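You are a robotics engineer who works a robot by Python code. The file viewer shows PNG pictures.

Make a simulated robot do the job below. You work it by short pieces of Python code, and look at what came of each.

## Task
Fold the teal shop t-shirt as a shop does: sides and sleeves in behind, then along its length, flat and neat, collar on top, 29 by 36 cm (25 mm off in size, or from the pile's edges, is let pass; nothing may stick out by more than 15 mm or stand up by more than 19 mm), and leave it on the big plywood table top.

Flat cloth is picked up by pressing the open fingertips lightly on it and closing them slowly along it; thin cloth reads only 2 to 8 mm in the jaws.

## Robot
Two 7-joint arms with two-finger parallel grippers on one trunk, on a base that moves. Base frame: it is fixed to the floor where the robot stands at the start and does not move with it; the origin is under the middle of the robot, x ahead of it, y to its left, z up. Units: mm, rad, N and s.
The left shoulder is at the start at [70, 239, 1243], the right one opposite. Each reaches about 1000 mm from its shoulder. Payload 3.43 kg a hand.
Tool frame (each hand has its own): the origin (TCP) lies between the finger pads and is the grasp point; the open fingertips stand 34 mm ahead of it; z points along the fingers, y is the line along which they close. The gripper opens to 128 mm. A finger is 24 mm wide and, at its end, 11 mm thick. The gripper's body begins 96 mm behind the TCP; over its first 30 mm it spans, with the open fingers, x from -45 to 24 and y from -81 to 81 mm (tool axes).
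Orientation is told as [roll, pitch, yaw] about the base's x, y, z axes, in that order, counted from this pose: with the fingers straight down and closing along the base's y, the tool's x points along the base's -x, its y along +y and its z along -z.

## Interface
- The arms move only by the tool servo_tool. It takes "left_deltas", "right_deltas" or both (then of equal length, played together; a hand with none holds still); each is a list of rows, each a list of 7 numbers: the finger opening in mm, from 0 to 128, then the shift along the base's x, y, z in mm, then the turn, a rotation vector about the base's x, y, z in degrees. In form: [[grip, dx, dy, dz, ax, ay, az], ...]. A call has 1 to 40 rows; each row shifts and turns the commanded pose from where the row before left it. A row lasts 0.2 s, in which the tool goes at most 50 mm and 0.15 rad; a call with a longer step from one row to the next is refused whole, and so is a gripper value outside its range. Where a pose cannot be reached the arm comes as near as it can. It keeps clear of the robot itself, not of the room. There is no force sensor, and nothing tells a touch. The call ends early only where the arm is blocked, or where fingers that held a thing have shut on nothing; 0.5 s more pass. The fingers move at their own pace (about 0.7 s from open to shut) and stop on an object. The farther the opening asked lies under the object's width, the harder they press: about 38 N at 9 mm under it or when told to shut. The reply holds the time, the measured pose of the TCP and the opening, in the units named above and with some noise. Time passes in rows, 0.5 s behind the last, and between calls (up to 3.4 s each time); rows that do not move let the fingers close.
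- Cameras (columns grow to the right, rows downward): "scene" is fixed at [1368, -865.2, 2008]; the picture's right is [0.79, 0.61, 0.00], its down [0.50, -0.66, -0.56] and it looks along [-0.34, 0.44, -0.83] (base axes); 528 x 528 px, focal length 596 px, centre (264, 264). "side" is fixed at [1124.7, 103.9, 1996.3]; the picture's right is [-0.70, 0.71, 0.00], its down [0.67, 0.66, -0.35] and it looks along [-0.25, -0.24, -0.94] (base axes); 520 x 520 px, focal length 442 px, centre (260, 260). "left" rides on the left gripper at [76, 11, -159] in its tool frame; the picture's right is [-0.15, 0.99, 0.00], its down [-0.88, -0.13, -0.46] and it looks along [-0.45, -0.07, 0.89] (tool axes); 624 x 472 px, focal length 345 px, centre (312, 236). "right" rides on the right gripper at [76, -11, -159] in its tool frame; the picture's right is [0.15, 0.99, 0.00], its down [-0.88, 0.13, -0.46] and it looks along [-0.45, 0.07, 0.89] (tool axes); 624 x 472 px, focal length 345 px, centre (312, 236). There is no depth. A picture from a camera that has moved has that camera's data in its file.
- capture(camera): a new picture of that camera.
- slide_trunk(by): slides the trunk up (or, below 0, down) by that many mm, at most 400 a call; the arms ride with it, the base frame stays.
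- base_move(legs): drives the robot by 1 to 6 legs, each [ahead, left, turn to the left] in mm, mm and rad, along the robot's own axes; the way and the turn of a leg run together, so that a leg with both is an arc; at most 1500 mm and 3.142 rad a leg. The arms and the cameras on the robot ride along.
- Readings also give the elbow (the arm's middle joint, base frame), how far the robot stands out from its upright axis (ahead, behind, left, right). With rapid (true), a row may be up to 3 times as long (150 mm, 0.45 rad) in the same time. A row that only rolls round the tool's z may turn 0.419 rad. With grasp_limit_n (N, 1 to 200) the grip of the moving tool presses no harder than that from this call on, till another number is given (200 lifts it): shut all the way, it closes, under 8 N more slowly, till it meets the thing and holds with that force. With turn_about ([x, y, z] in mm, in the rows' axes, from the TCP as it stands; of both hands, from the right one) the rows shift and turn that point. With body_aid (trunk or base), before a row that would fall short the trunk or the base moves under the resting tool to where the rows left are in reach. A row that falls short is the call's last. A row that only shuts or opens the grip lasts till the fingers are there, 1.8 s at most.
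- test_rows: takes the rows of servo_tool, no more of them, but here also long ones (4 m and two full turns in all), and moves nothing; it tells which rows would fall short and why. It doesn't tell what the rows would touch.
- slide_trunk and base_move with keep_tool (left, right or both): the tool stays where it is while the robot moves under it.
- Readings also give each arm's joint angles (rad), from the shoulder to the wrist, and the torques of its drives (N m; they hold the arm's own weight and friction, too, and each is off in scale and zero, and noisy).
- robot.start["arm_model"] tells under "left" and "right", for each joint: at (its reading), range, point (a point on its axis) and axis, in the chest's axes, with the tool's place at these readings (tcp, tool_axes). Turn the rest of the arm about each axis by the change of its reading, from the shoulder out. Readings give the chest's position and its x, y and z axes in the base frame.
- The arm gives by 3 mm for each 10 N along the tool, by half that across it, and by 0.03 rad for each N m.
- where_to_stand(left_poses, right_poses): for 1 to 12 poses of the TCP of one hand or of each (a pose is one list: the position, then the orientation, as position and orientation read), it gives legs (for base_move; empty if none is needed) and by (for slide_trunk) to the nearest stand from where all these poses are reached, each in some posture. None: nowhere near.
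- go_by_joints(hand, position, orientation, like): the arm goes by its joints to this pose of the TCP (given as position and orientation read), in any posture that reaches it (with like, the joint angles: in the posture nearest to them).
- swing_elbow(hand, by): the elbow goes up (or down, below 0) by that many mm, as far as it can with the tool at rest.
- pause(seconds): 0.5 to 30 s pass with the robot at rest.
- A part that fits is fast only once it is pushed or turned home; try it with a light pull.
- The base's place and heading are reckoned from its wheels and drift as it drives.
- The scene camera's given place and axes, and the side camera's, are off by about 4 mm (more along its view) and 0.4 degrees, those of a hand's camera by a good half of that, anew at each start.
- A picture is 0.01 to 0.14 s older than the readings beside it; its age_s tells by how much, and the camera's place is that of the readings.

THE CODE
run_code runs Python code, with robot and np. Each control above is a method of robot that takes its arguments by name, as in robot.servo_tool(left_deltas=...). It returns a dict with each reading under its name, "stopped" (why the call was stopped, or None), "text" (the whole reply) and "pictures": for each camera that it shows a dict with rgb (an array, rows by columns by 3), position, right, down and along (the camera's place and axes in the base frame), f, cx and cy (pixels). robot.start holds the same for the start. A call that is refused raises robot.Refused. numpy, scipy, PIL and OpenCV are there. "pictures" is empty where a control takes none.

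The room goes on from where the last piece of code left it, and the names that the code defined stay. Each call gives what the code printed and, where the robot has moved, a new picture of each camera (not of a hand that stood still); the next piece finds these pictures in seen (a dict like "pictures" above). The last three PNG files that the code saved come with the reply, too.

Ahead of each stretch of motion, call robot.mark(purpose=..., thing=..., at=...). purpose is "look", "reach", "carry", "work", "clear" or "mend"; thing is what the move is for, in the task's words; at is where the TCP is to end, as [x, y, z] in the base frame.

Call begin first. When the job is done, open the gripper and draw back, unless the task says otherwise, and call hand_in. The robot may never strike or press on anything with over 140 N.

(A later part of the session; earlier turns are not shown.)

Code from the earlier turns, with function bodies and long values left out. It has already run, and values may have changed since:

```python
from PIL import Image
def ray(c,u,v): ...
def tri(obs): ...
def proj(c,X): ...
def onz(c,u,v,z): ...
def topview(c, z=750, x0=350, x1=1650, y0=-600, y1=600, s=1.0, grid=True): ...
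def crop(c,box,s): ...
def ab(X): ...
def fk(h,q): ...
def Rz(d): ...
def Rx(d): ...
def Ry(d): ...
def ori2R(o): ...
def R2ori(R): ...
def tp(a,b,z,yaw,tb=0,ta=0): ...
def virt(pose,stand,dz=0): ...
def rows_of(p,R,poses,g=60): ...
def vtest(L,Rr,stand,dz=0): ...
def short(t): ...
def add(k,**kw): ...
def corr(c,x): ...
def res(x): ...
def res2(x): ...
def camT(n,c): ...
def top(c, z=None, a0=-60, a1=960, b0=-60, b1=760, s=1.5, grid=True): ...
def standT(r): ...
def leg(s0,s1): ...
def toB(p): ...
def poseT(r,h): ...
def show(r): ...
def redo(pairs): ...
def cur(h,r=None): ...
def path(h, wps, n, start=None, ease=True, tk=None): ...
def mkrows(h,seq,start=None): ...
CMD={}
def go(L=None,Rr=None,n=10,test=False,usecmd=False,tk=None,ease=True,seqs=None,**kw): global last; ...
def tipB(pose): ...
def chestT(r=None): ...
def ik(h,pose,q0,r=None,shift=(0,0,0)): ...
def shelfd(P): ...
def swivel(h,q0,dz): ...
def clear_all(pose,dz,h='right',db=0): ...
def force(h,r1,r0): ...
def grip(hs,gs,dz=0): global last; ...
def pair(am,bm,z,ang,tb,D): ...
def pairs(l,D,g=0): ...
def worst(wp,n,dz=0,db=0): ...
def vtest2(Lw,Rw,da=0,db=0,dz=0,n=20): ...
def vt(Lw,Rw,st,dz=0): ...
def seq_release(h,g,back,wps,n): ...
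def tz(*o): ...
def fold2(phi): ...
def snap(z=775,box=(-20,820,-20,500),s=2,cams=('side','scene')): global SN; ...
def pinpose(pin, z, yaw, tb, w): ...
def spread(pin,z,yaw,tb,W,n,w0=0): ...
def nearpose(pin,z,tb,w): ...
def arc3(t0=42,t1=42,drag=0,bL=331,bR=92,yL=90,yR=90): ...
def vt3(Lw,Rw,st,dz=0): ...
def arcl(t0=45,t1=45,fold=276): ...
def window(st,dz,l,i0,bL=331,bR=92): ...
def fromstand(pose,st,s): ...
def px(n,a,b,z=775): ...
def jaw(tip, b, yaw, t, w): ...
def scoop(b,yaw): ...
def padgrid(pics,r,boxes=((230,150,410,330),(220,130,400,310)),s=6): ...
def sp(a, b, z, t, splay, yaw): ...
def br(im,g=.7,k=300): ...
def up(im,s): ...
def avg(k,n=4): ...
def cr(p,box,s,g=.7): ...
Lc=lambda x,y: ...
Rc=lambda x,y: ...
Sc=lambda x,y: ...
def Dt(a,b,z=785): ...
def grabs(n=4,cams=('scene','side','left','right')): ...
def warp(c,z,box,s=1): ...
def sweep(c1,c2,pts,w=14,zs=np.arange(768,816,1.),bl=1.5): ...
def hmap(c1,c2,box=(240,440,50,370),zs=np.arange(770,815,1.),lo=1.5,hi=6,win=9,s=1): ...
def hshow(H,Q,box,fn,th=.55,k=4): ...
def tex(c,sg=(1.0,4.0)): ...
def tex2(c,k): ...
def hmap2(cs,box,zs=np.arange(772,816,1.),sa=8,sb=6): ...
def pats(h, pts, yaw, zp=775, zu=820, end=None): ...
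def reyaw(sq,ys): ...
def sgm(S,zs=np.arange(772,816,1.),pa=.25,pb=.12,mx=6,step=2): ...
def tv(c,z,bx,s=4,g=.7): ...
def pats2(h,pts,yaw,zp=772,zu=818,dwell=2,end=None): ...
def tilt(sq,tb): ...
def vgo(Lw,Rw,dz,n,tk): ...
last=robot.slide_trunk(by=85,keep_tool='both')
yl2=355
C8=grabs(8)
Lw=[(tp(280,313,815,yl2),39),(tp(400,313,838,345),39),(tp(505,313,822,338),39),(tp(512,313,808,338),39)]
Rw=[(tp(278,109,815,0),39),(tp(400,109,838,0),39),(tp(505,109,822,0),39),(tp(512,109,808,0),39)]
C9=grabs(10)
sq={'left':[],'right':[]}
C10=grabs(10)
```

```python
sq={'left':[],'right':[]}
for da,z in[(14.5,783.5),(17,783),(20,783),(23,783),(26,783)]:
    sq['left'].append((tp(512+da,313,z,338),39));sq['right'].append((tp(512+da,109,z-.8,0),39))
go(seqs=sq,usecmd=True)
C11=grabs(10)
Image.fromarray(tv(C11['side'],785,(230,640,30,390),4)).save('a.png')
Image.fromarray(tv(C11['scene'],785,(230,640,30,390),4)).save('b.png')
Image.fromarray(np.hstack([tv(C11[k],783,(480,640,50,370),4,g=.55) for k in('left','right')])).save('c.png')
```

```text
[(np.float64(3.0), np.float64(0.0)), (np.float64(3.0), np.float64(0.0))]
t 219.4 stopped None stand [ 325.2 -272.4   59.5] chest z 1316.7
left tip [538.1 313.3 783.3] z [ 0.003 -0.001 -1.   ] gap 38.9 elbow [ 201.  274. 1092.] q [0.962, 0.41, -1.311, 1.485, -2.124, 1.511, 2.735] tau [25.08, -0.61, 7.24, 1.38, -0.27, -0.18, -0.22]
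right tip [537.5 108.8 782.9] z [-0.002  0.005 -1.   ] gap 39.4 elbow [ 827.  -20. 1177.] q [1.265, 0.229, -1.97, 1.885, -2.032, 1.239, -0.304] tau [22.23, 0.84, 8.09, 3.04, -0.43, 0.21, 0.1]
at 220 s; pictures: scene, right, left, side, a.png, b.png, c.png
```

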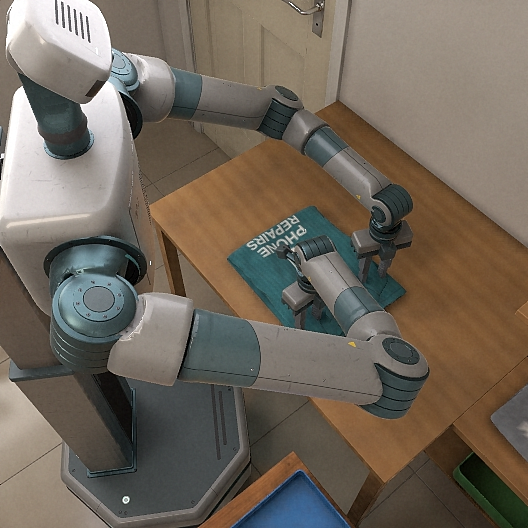

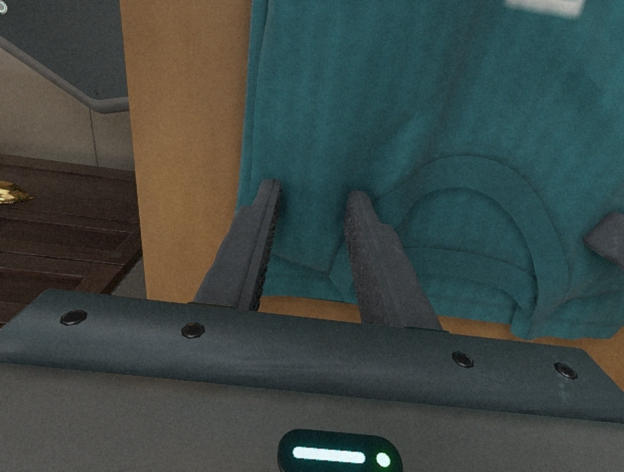

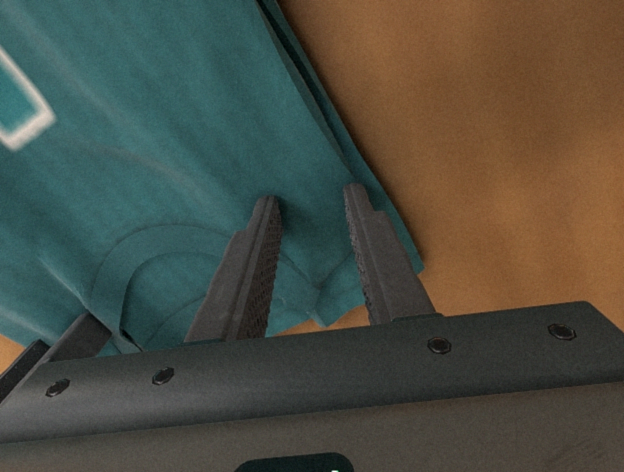

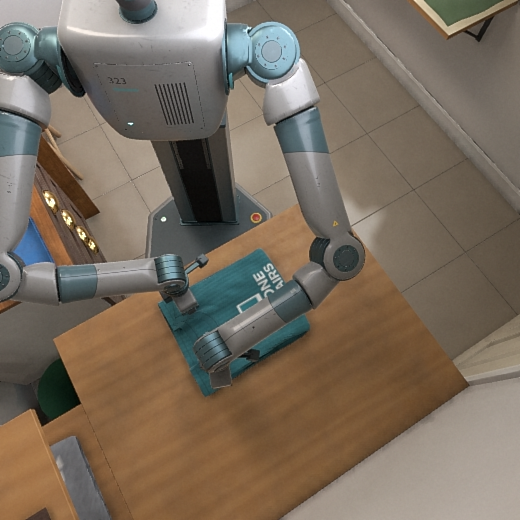

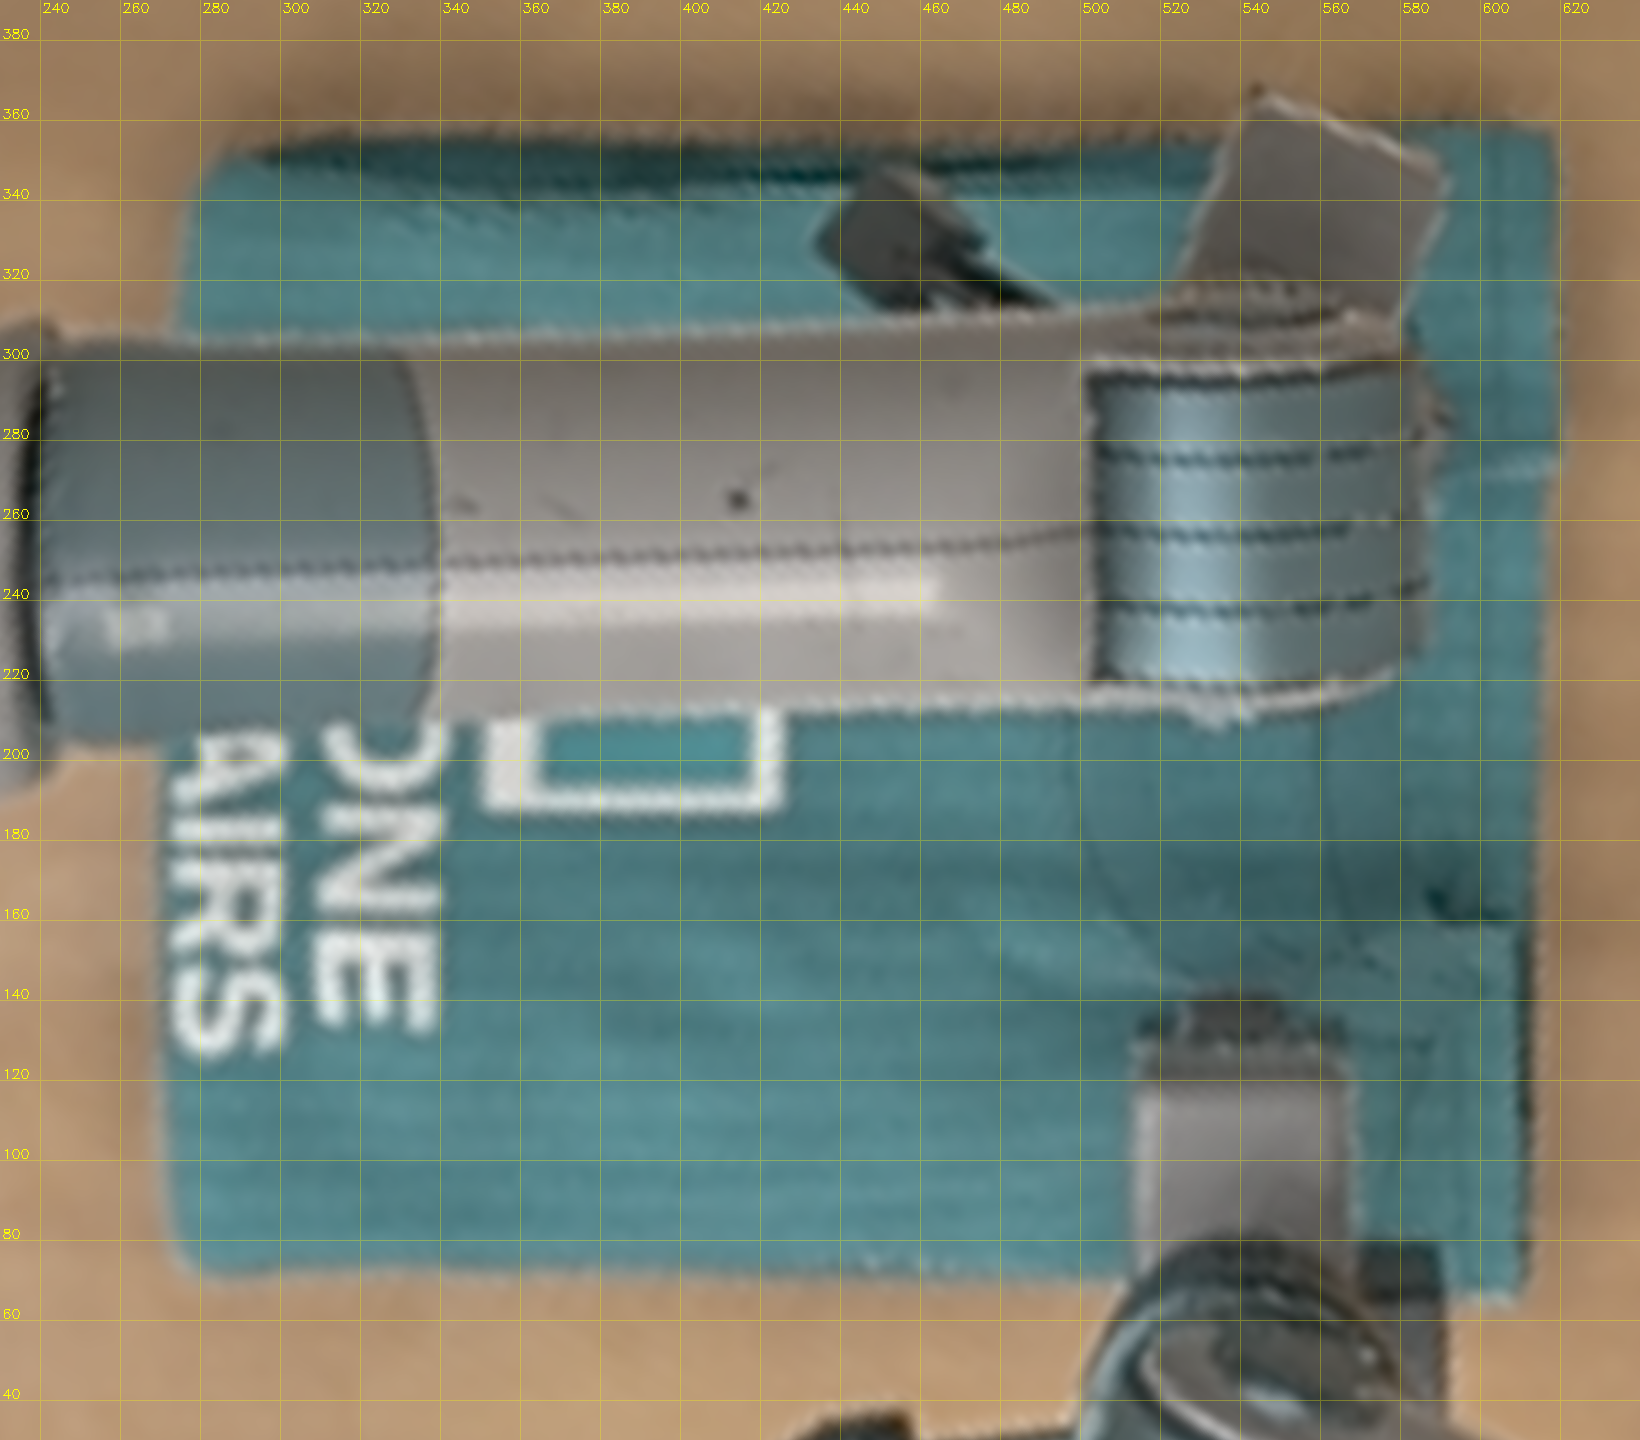

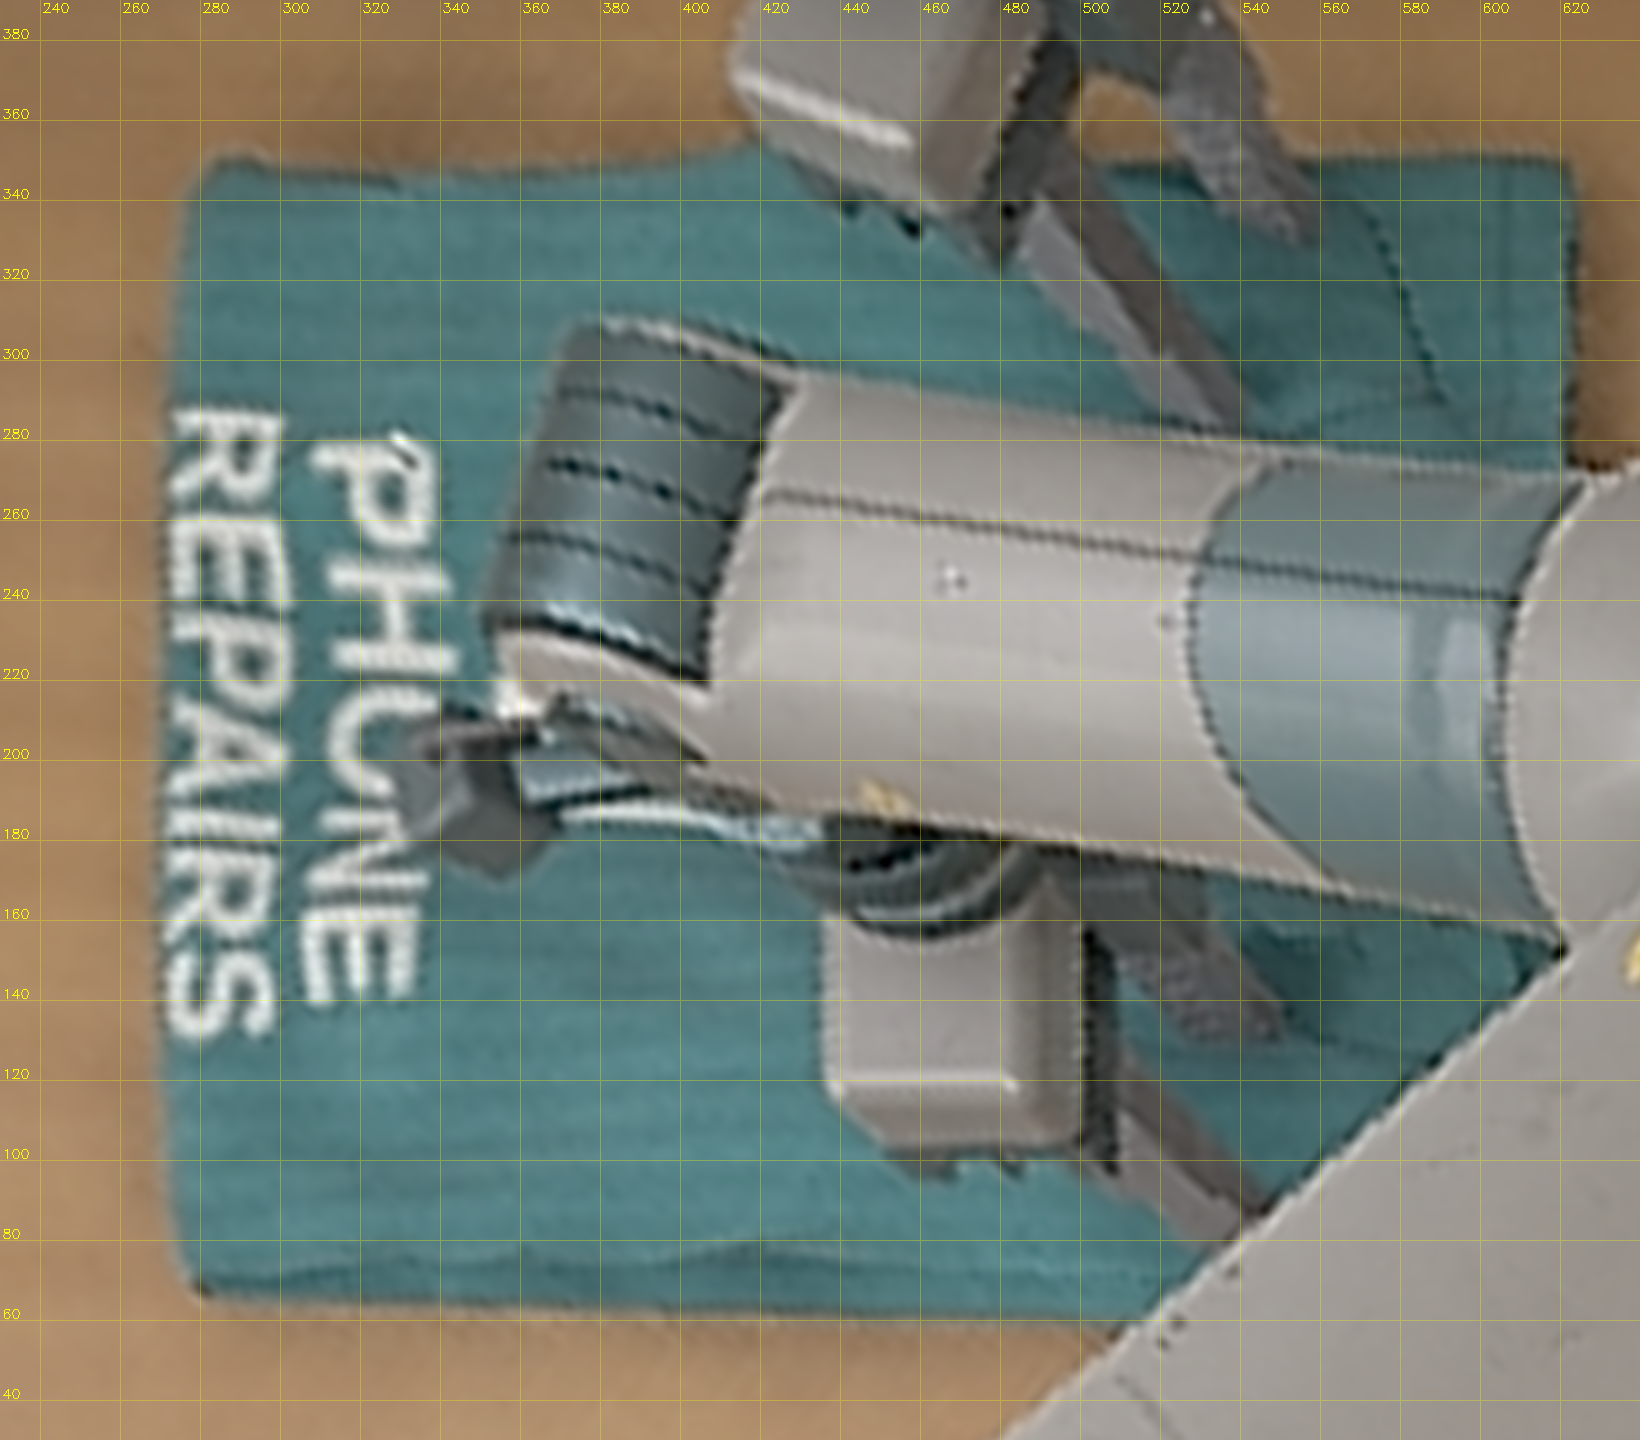

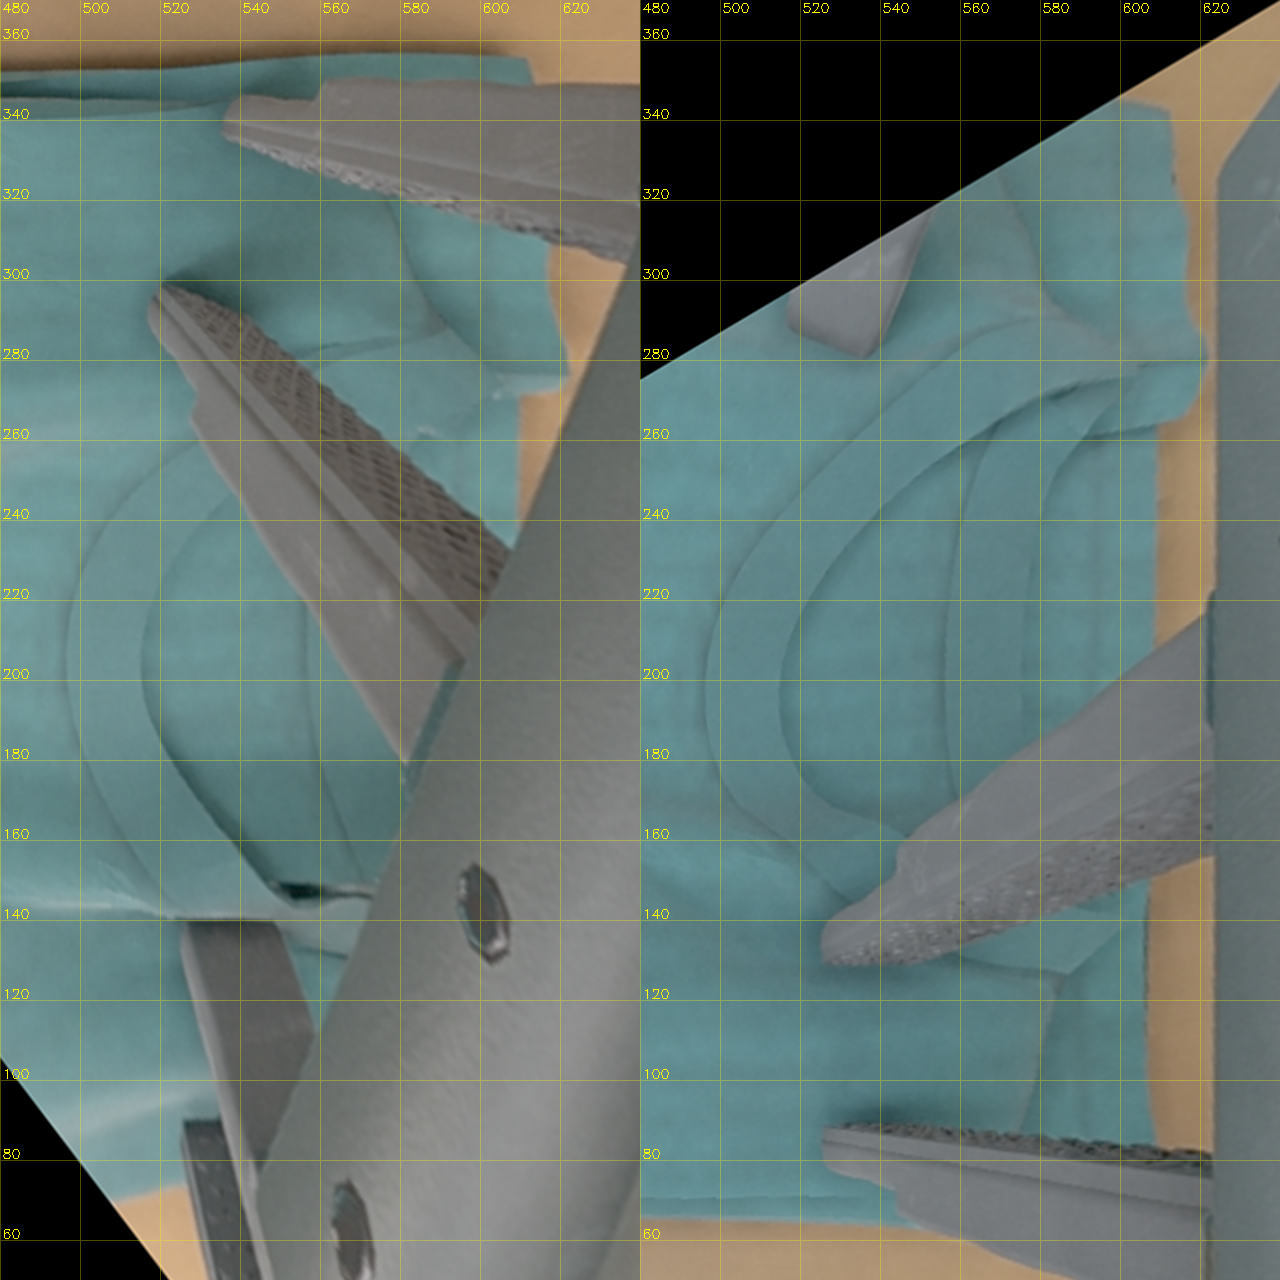

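```python
Lw=[(tp(538,313,812,338),39),(tp(440,340,838,305),30),(tp(348,359,822,273),19),(tp(341,360,806,270),19)]
Rw=[(tp(538,109,812,0),39),(tp(545,170,836,0),36),(tp(540,298,826,0),34),(tp(536,312,808,0),34)]
print(clear_all(Rw[-1][0],0))
go(Lw,Rw,n=16,tk=[0,1,3.4,5.8,6.5],usecmd=True,test=True)
```

```text
(686, [(244, 719, 1180), (246, 712, 1221), (259, 694, 1260), (278, 667, 1293), (300, 631, 1318)])
test [(np.float64(28.4), np.float64(6.9)), (np.float64(32.2), np.float64(0.0))] every row is in reach
at 220 s; pictures: scene, side
```

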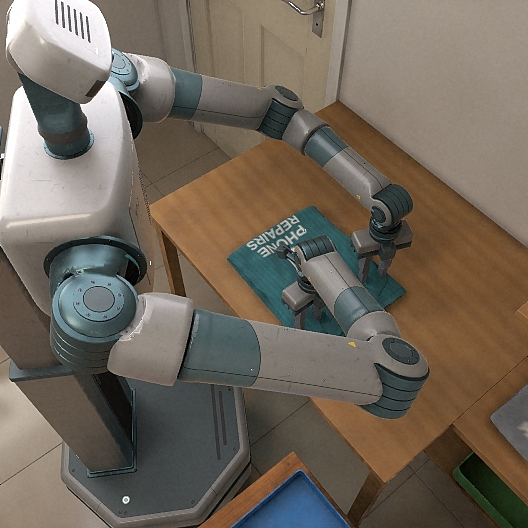

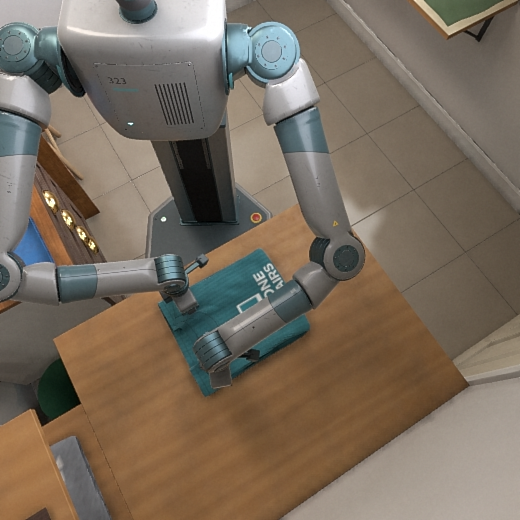

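```python
robot.mark(purpose='mend',thing='teal t-shirt: hold the lower half and draw the collar level with the hem',at=toB([341,360,840]))
go(Lw,Rw,n=16,tk=[0,1,3.4,5.8,6.5],usecmd=True)
hover=last
C12=grabs(10)
for k in C12: print(k,C12[k]['position'].round())
Image.fromarray(np.vstack([tv(C12['left'],776,(250,640,300,390),4),tv(C12['left'],790,(250,640,300,390),4),tv(C12['right'],785,(250,640,300,390),4),tv(C12['side'],780,(250,640,300,390),4)])).save('a.png')
Image.fromarray(tv(C12['side'],785,(240,650,30,390),4)).save('b.png')
```

```text
[(np.float64(28.4), np.float64(6.9)), (np.float64(32.2), np.float64(0.0))]
t 223.8 stopped None stand [ 325.2 -272.4   59.5] chest z 1317.6
left tip [340.7 360.5 805.3] z [ 0.002 -0.003 -1.   ] gap 18.7 elbow [  18.  287. 1160.] q [1.004, 0.867, -1.419, 1.772, -1.988, 1.363, 1.452] tau [21.43, 5.39, 7.87, 0.74, -0.14, 0.08, -0.26]
right tip [535.5 312.3 808.4] z [ 0.     0.005 -1.   ] gap 33.5 elbow [ 723.   49. 1196.] q [1.302, -0.059, -1.838, 1.145, -1.73, 1.23, -0.833] tau [27.94, -1.48, 9.03, 1.19, -0.36, 0.22, 0.12]
scene [1000. -385. 2004.]
side [ 526.  490. 1997.]
left [353. 439. 996.]
right [ 459.  300. 1001.]
at 224 s; pictures: scene, right, left, side, a.png, b.png
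```

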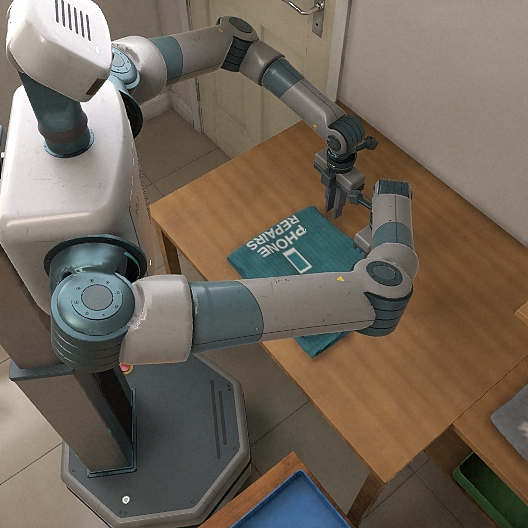

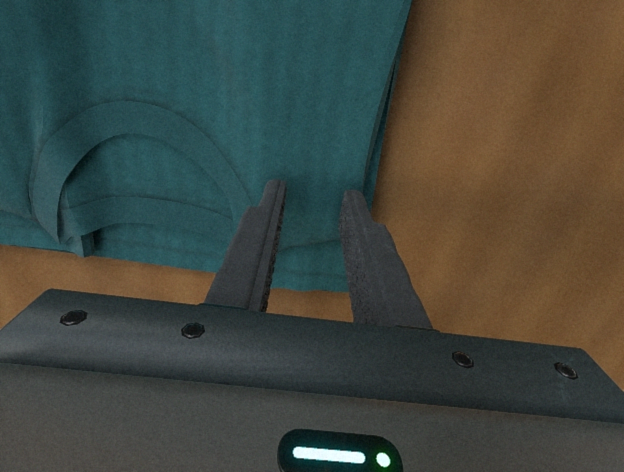

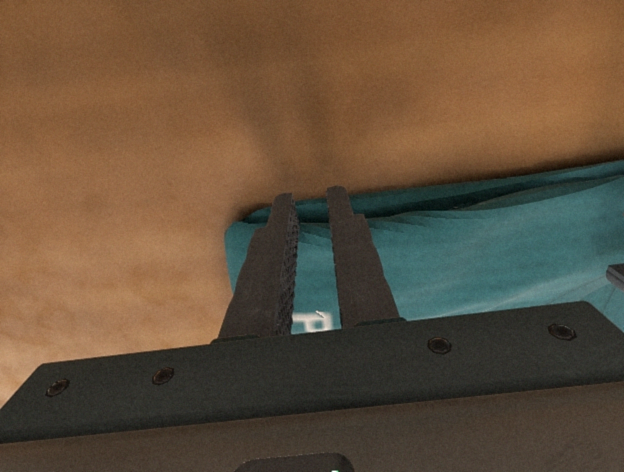

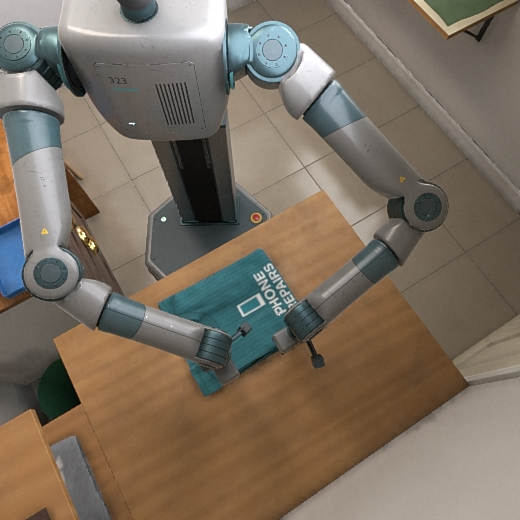

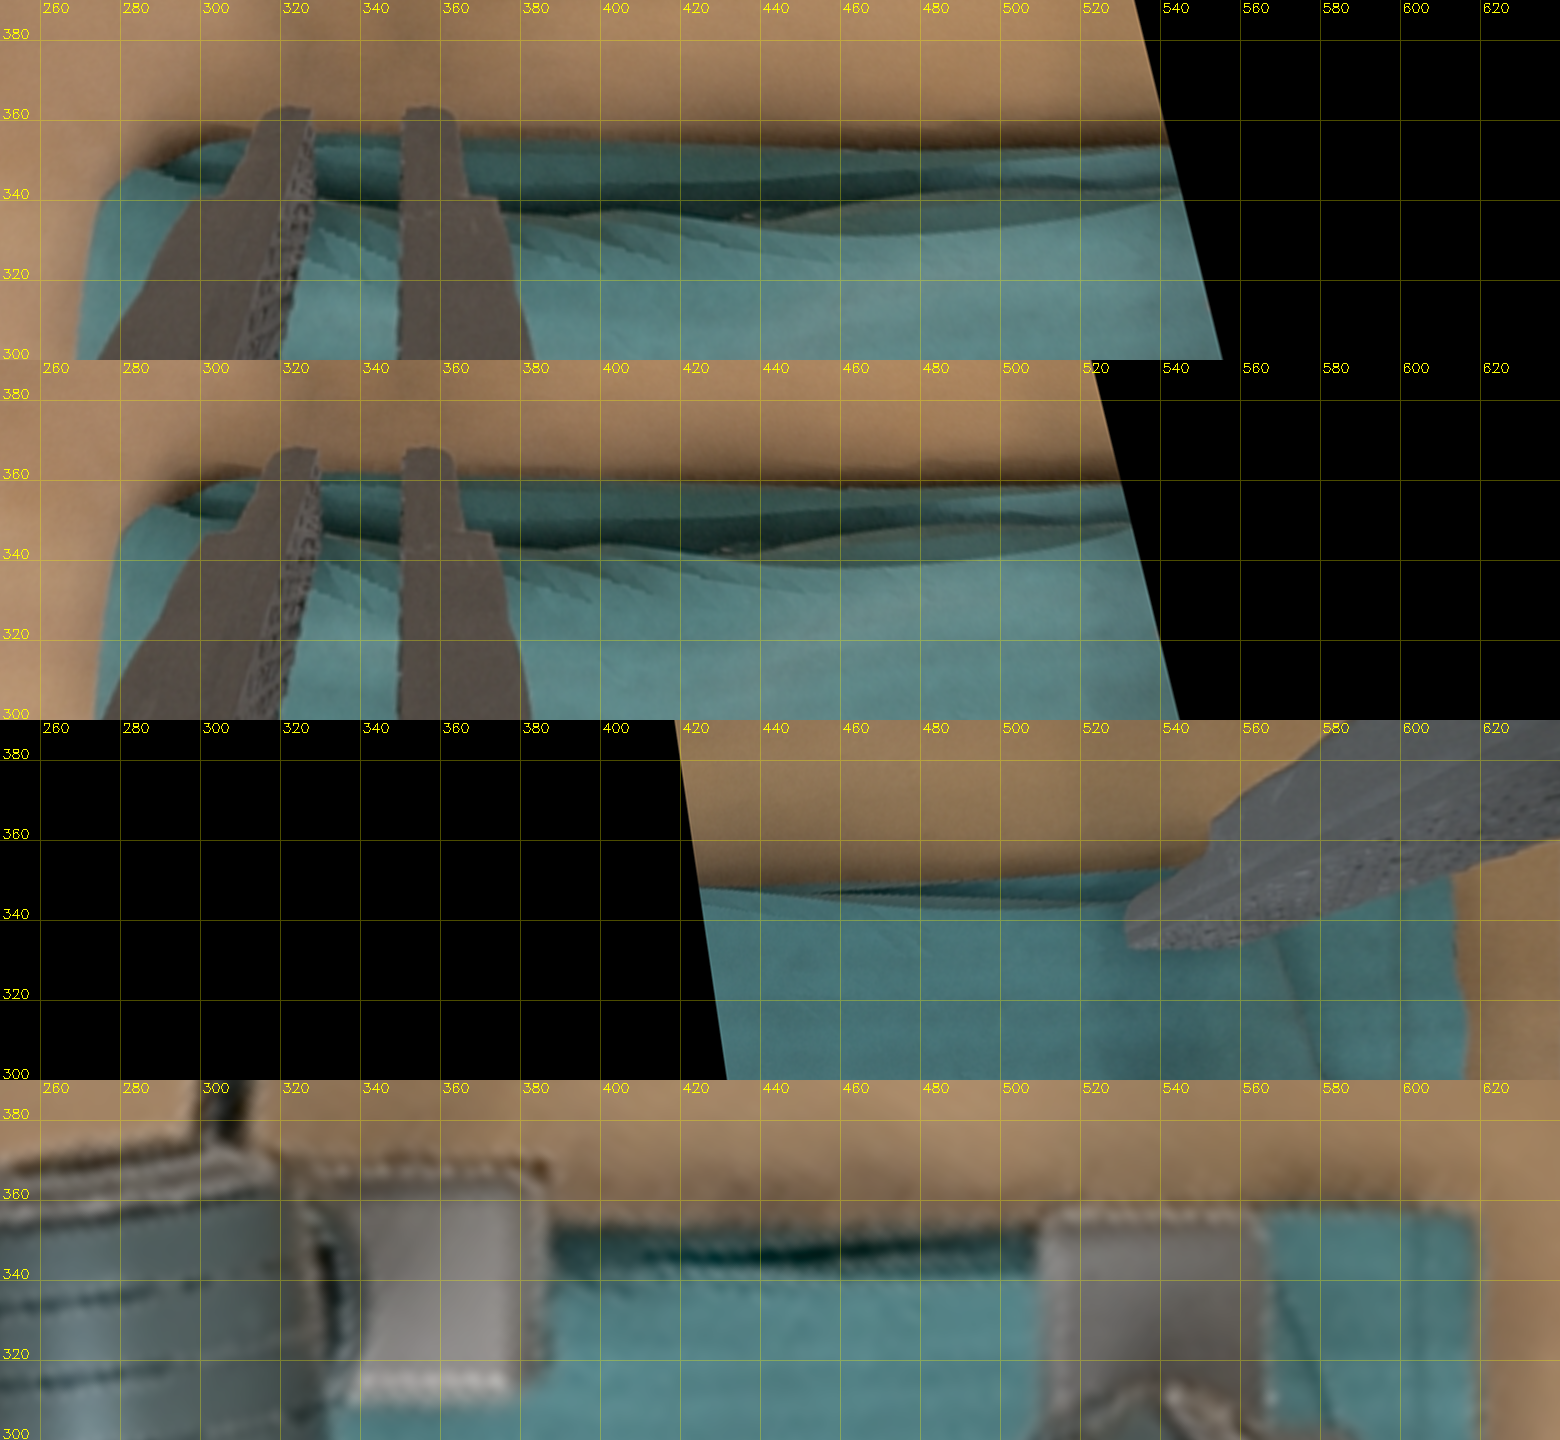

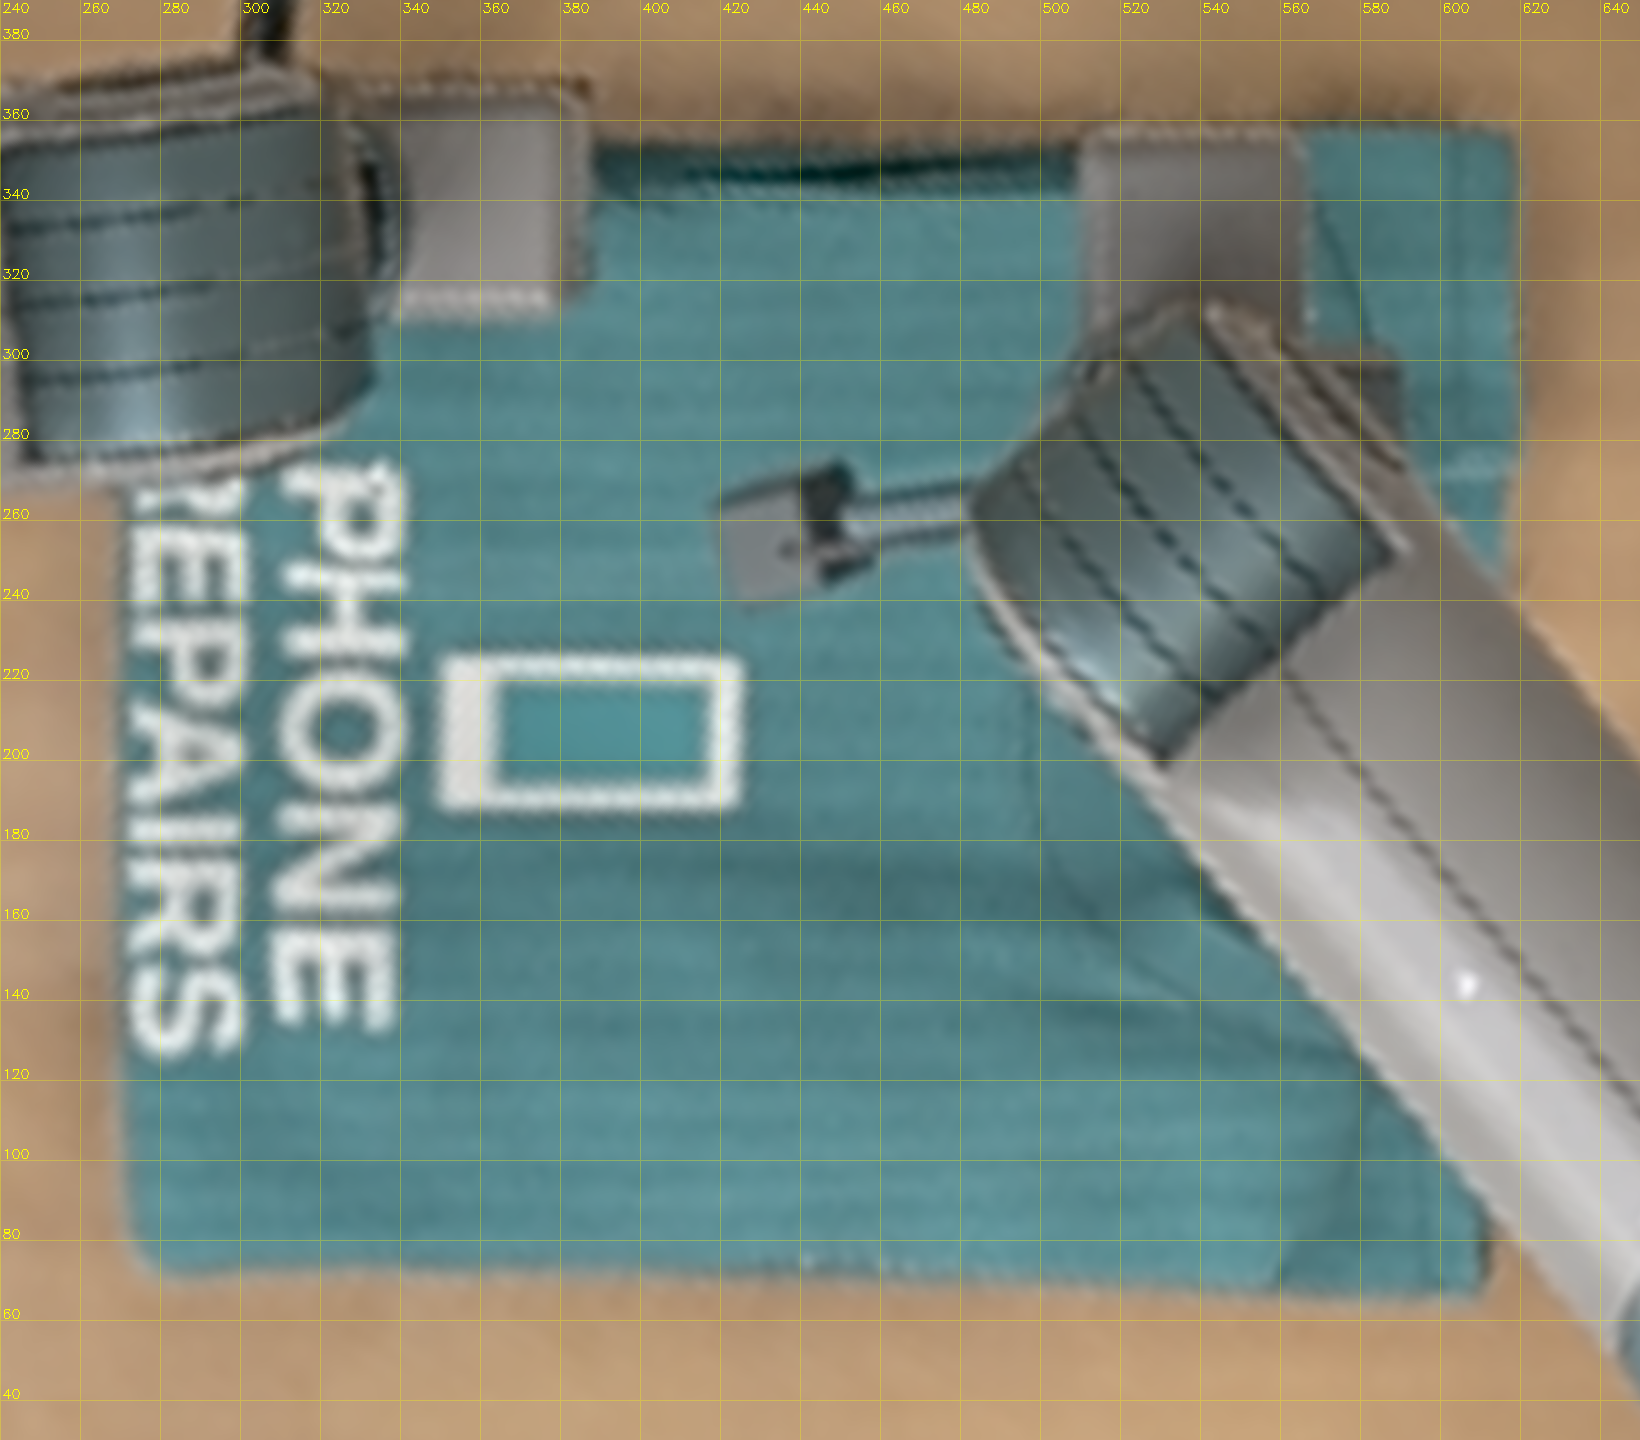

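```python
sq={'left':[],'right':[]}
for zl,da,z in[(795,0,803),(783,0,795),(775,0,788),(770,0,783.5),(769,0,781.5),(769,1.5,781),(769,4.5,781),(769,8,781),(769,11,781),(769,13,781)]:
    sq['left'].append((tp(341,359.5,zl,270),19));sq['right'].append((tp(536+da,312,z,0),34))
go(seqs=sq,usecmd=True)
for h in('left','right'): print(h,force(h,last,hover).round(1))
C13=grabs(10)
Image.fromarray(np.hstack([tv(C['right'],783,(480,640,110,370),5,g=.55) for C in(C12,C13)])).save('a.png')
Image.fromarray(tv(C13['side'],785,(240,650,30,390),4)).save('b.png')
Image.fromarray(tv(C13['scene'],785,(240,650,30,390),4)).save('c.png')
```

```text
[(np.float64(12.0), np.float64(0.0)), (np.float64(8.0), np.float64(0.0))]
t 226.2 stopped None stand [ 325.2 -272.4   59.5] chest z 1316.4
left tip [341.3 359.6 772.8] z [ 0.002 -0.005 -1.   ] gap 18.7 elbow [  26.  285. 1147.] q [0.976, 0.843, -1.452, 1.712, -2.011, 1.304, 1.436] tau [17.7, 4.5, 5.6, -0.46, -0.4, -0.45, -0.26]
right tip [547.9 312.3 783. ] z [-0.002  0.005 -1.   ] gap 33.5 elbow [ 722.   45. 1180.] q [1.265, -0.058, -1.848, 1.089, -1.74, 1.199, -0.878] tau [27.43, -1.5, 8.49, 0.92, -0.43, 0.21, 0.0]
left [ 1.6  1.1 -9.5]
right [ 0.   0.6 -1.6]
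at 226 s; pictures: scene, right, left, side, a.png, b.png, c.png
```

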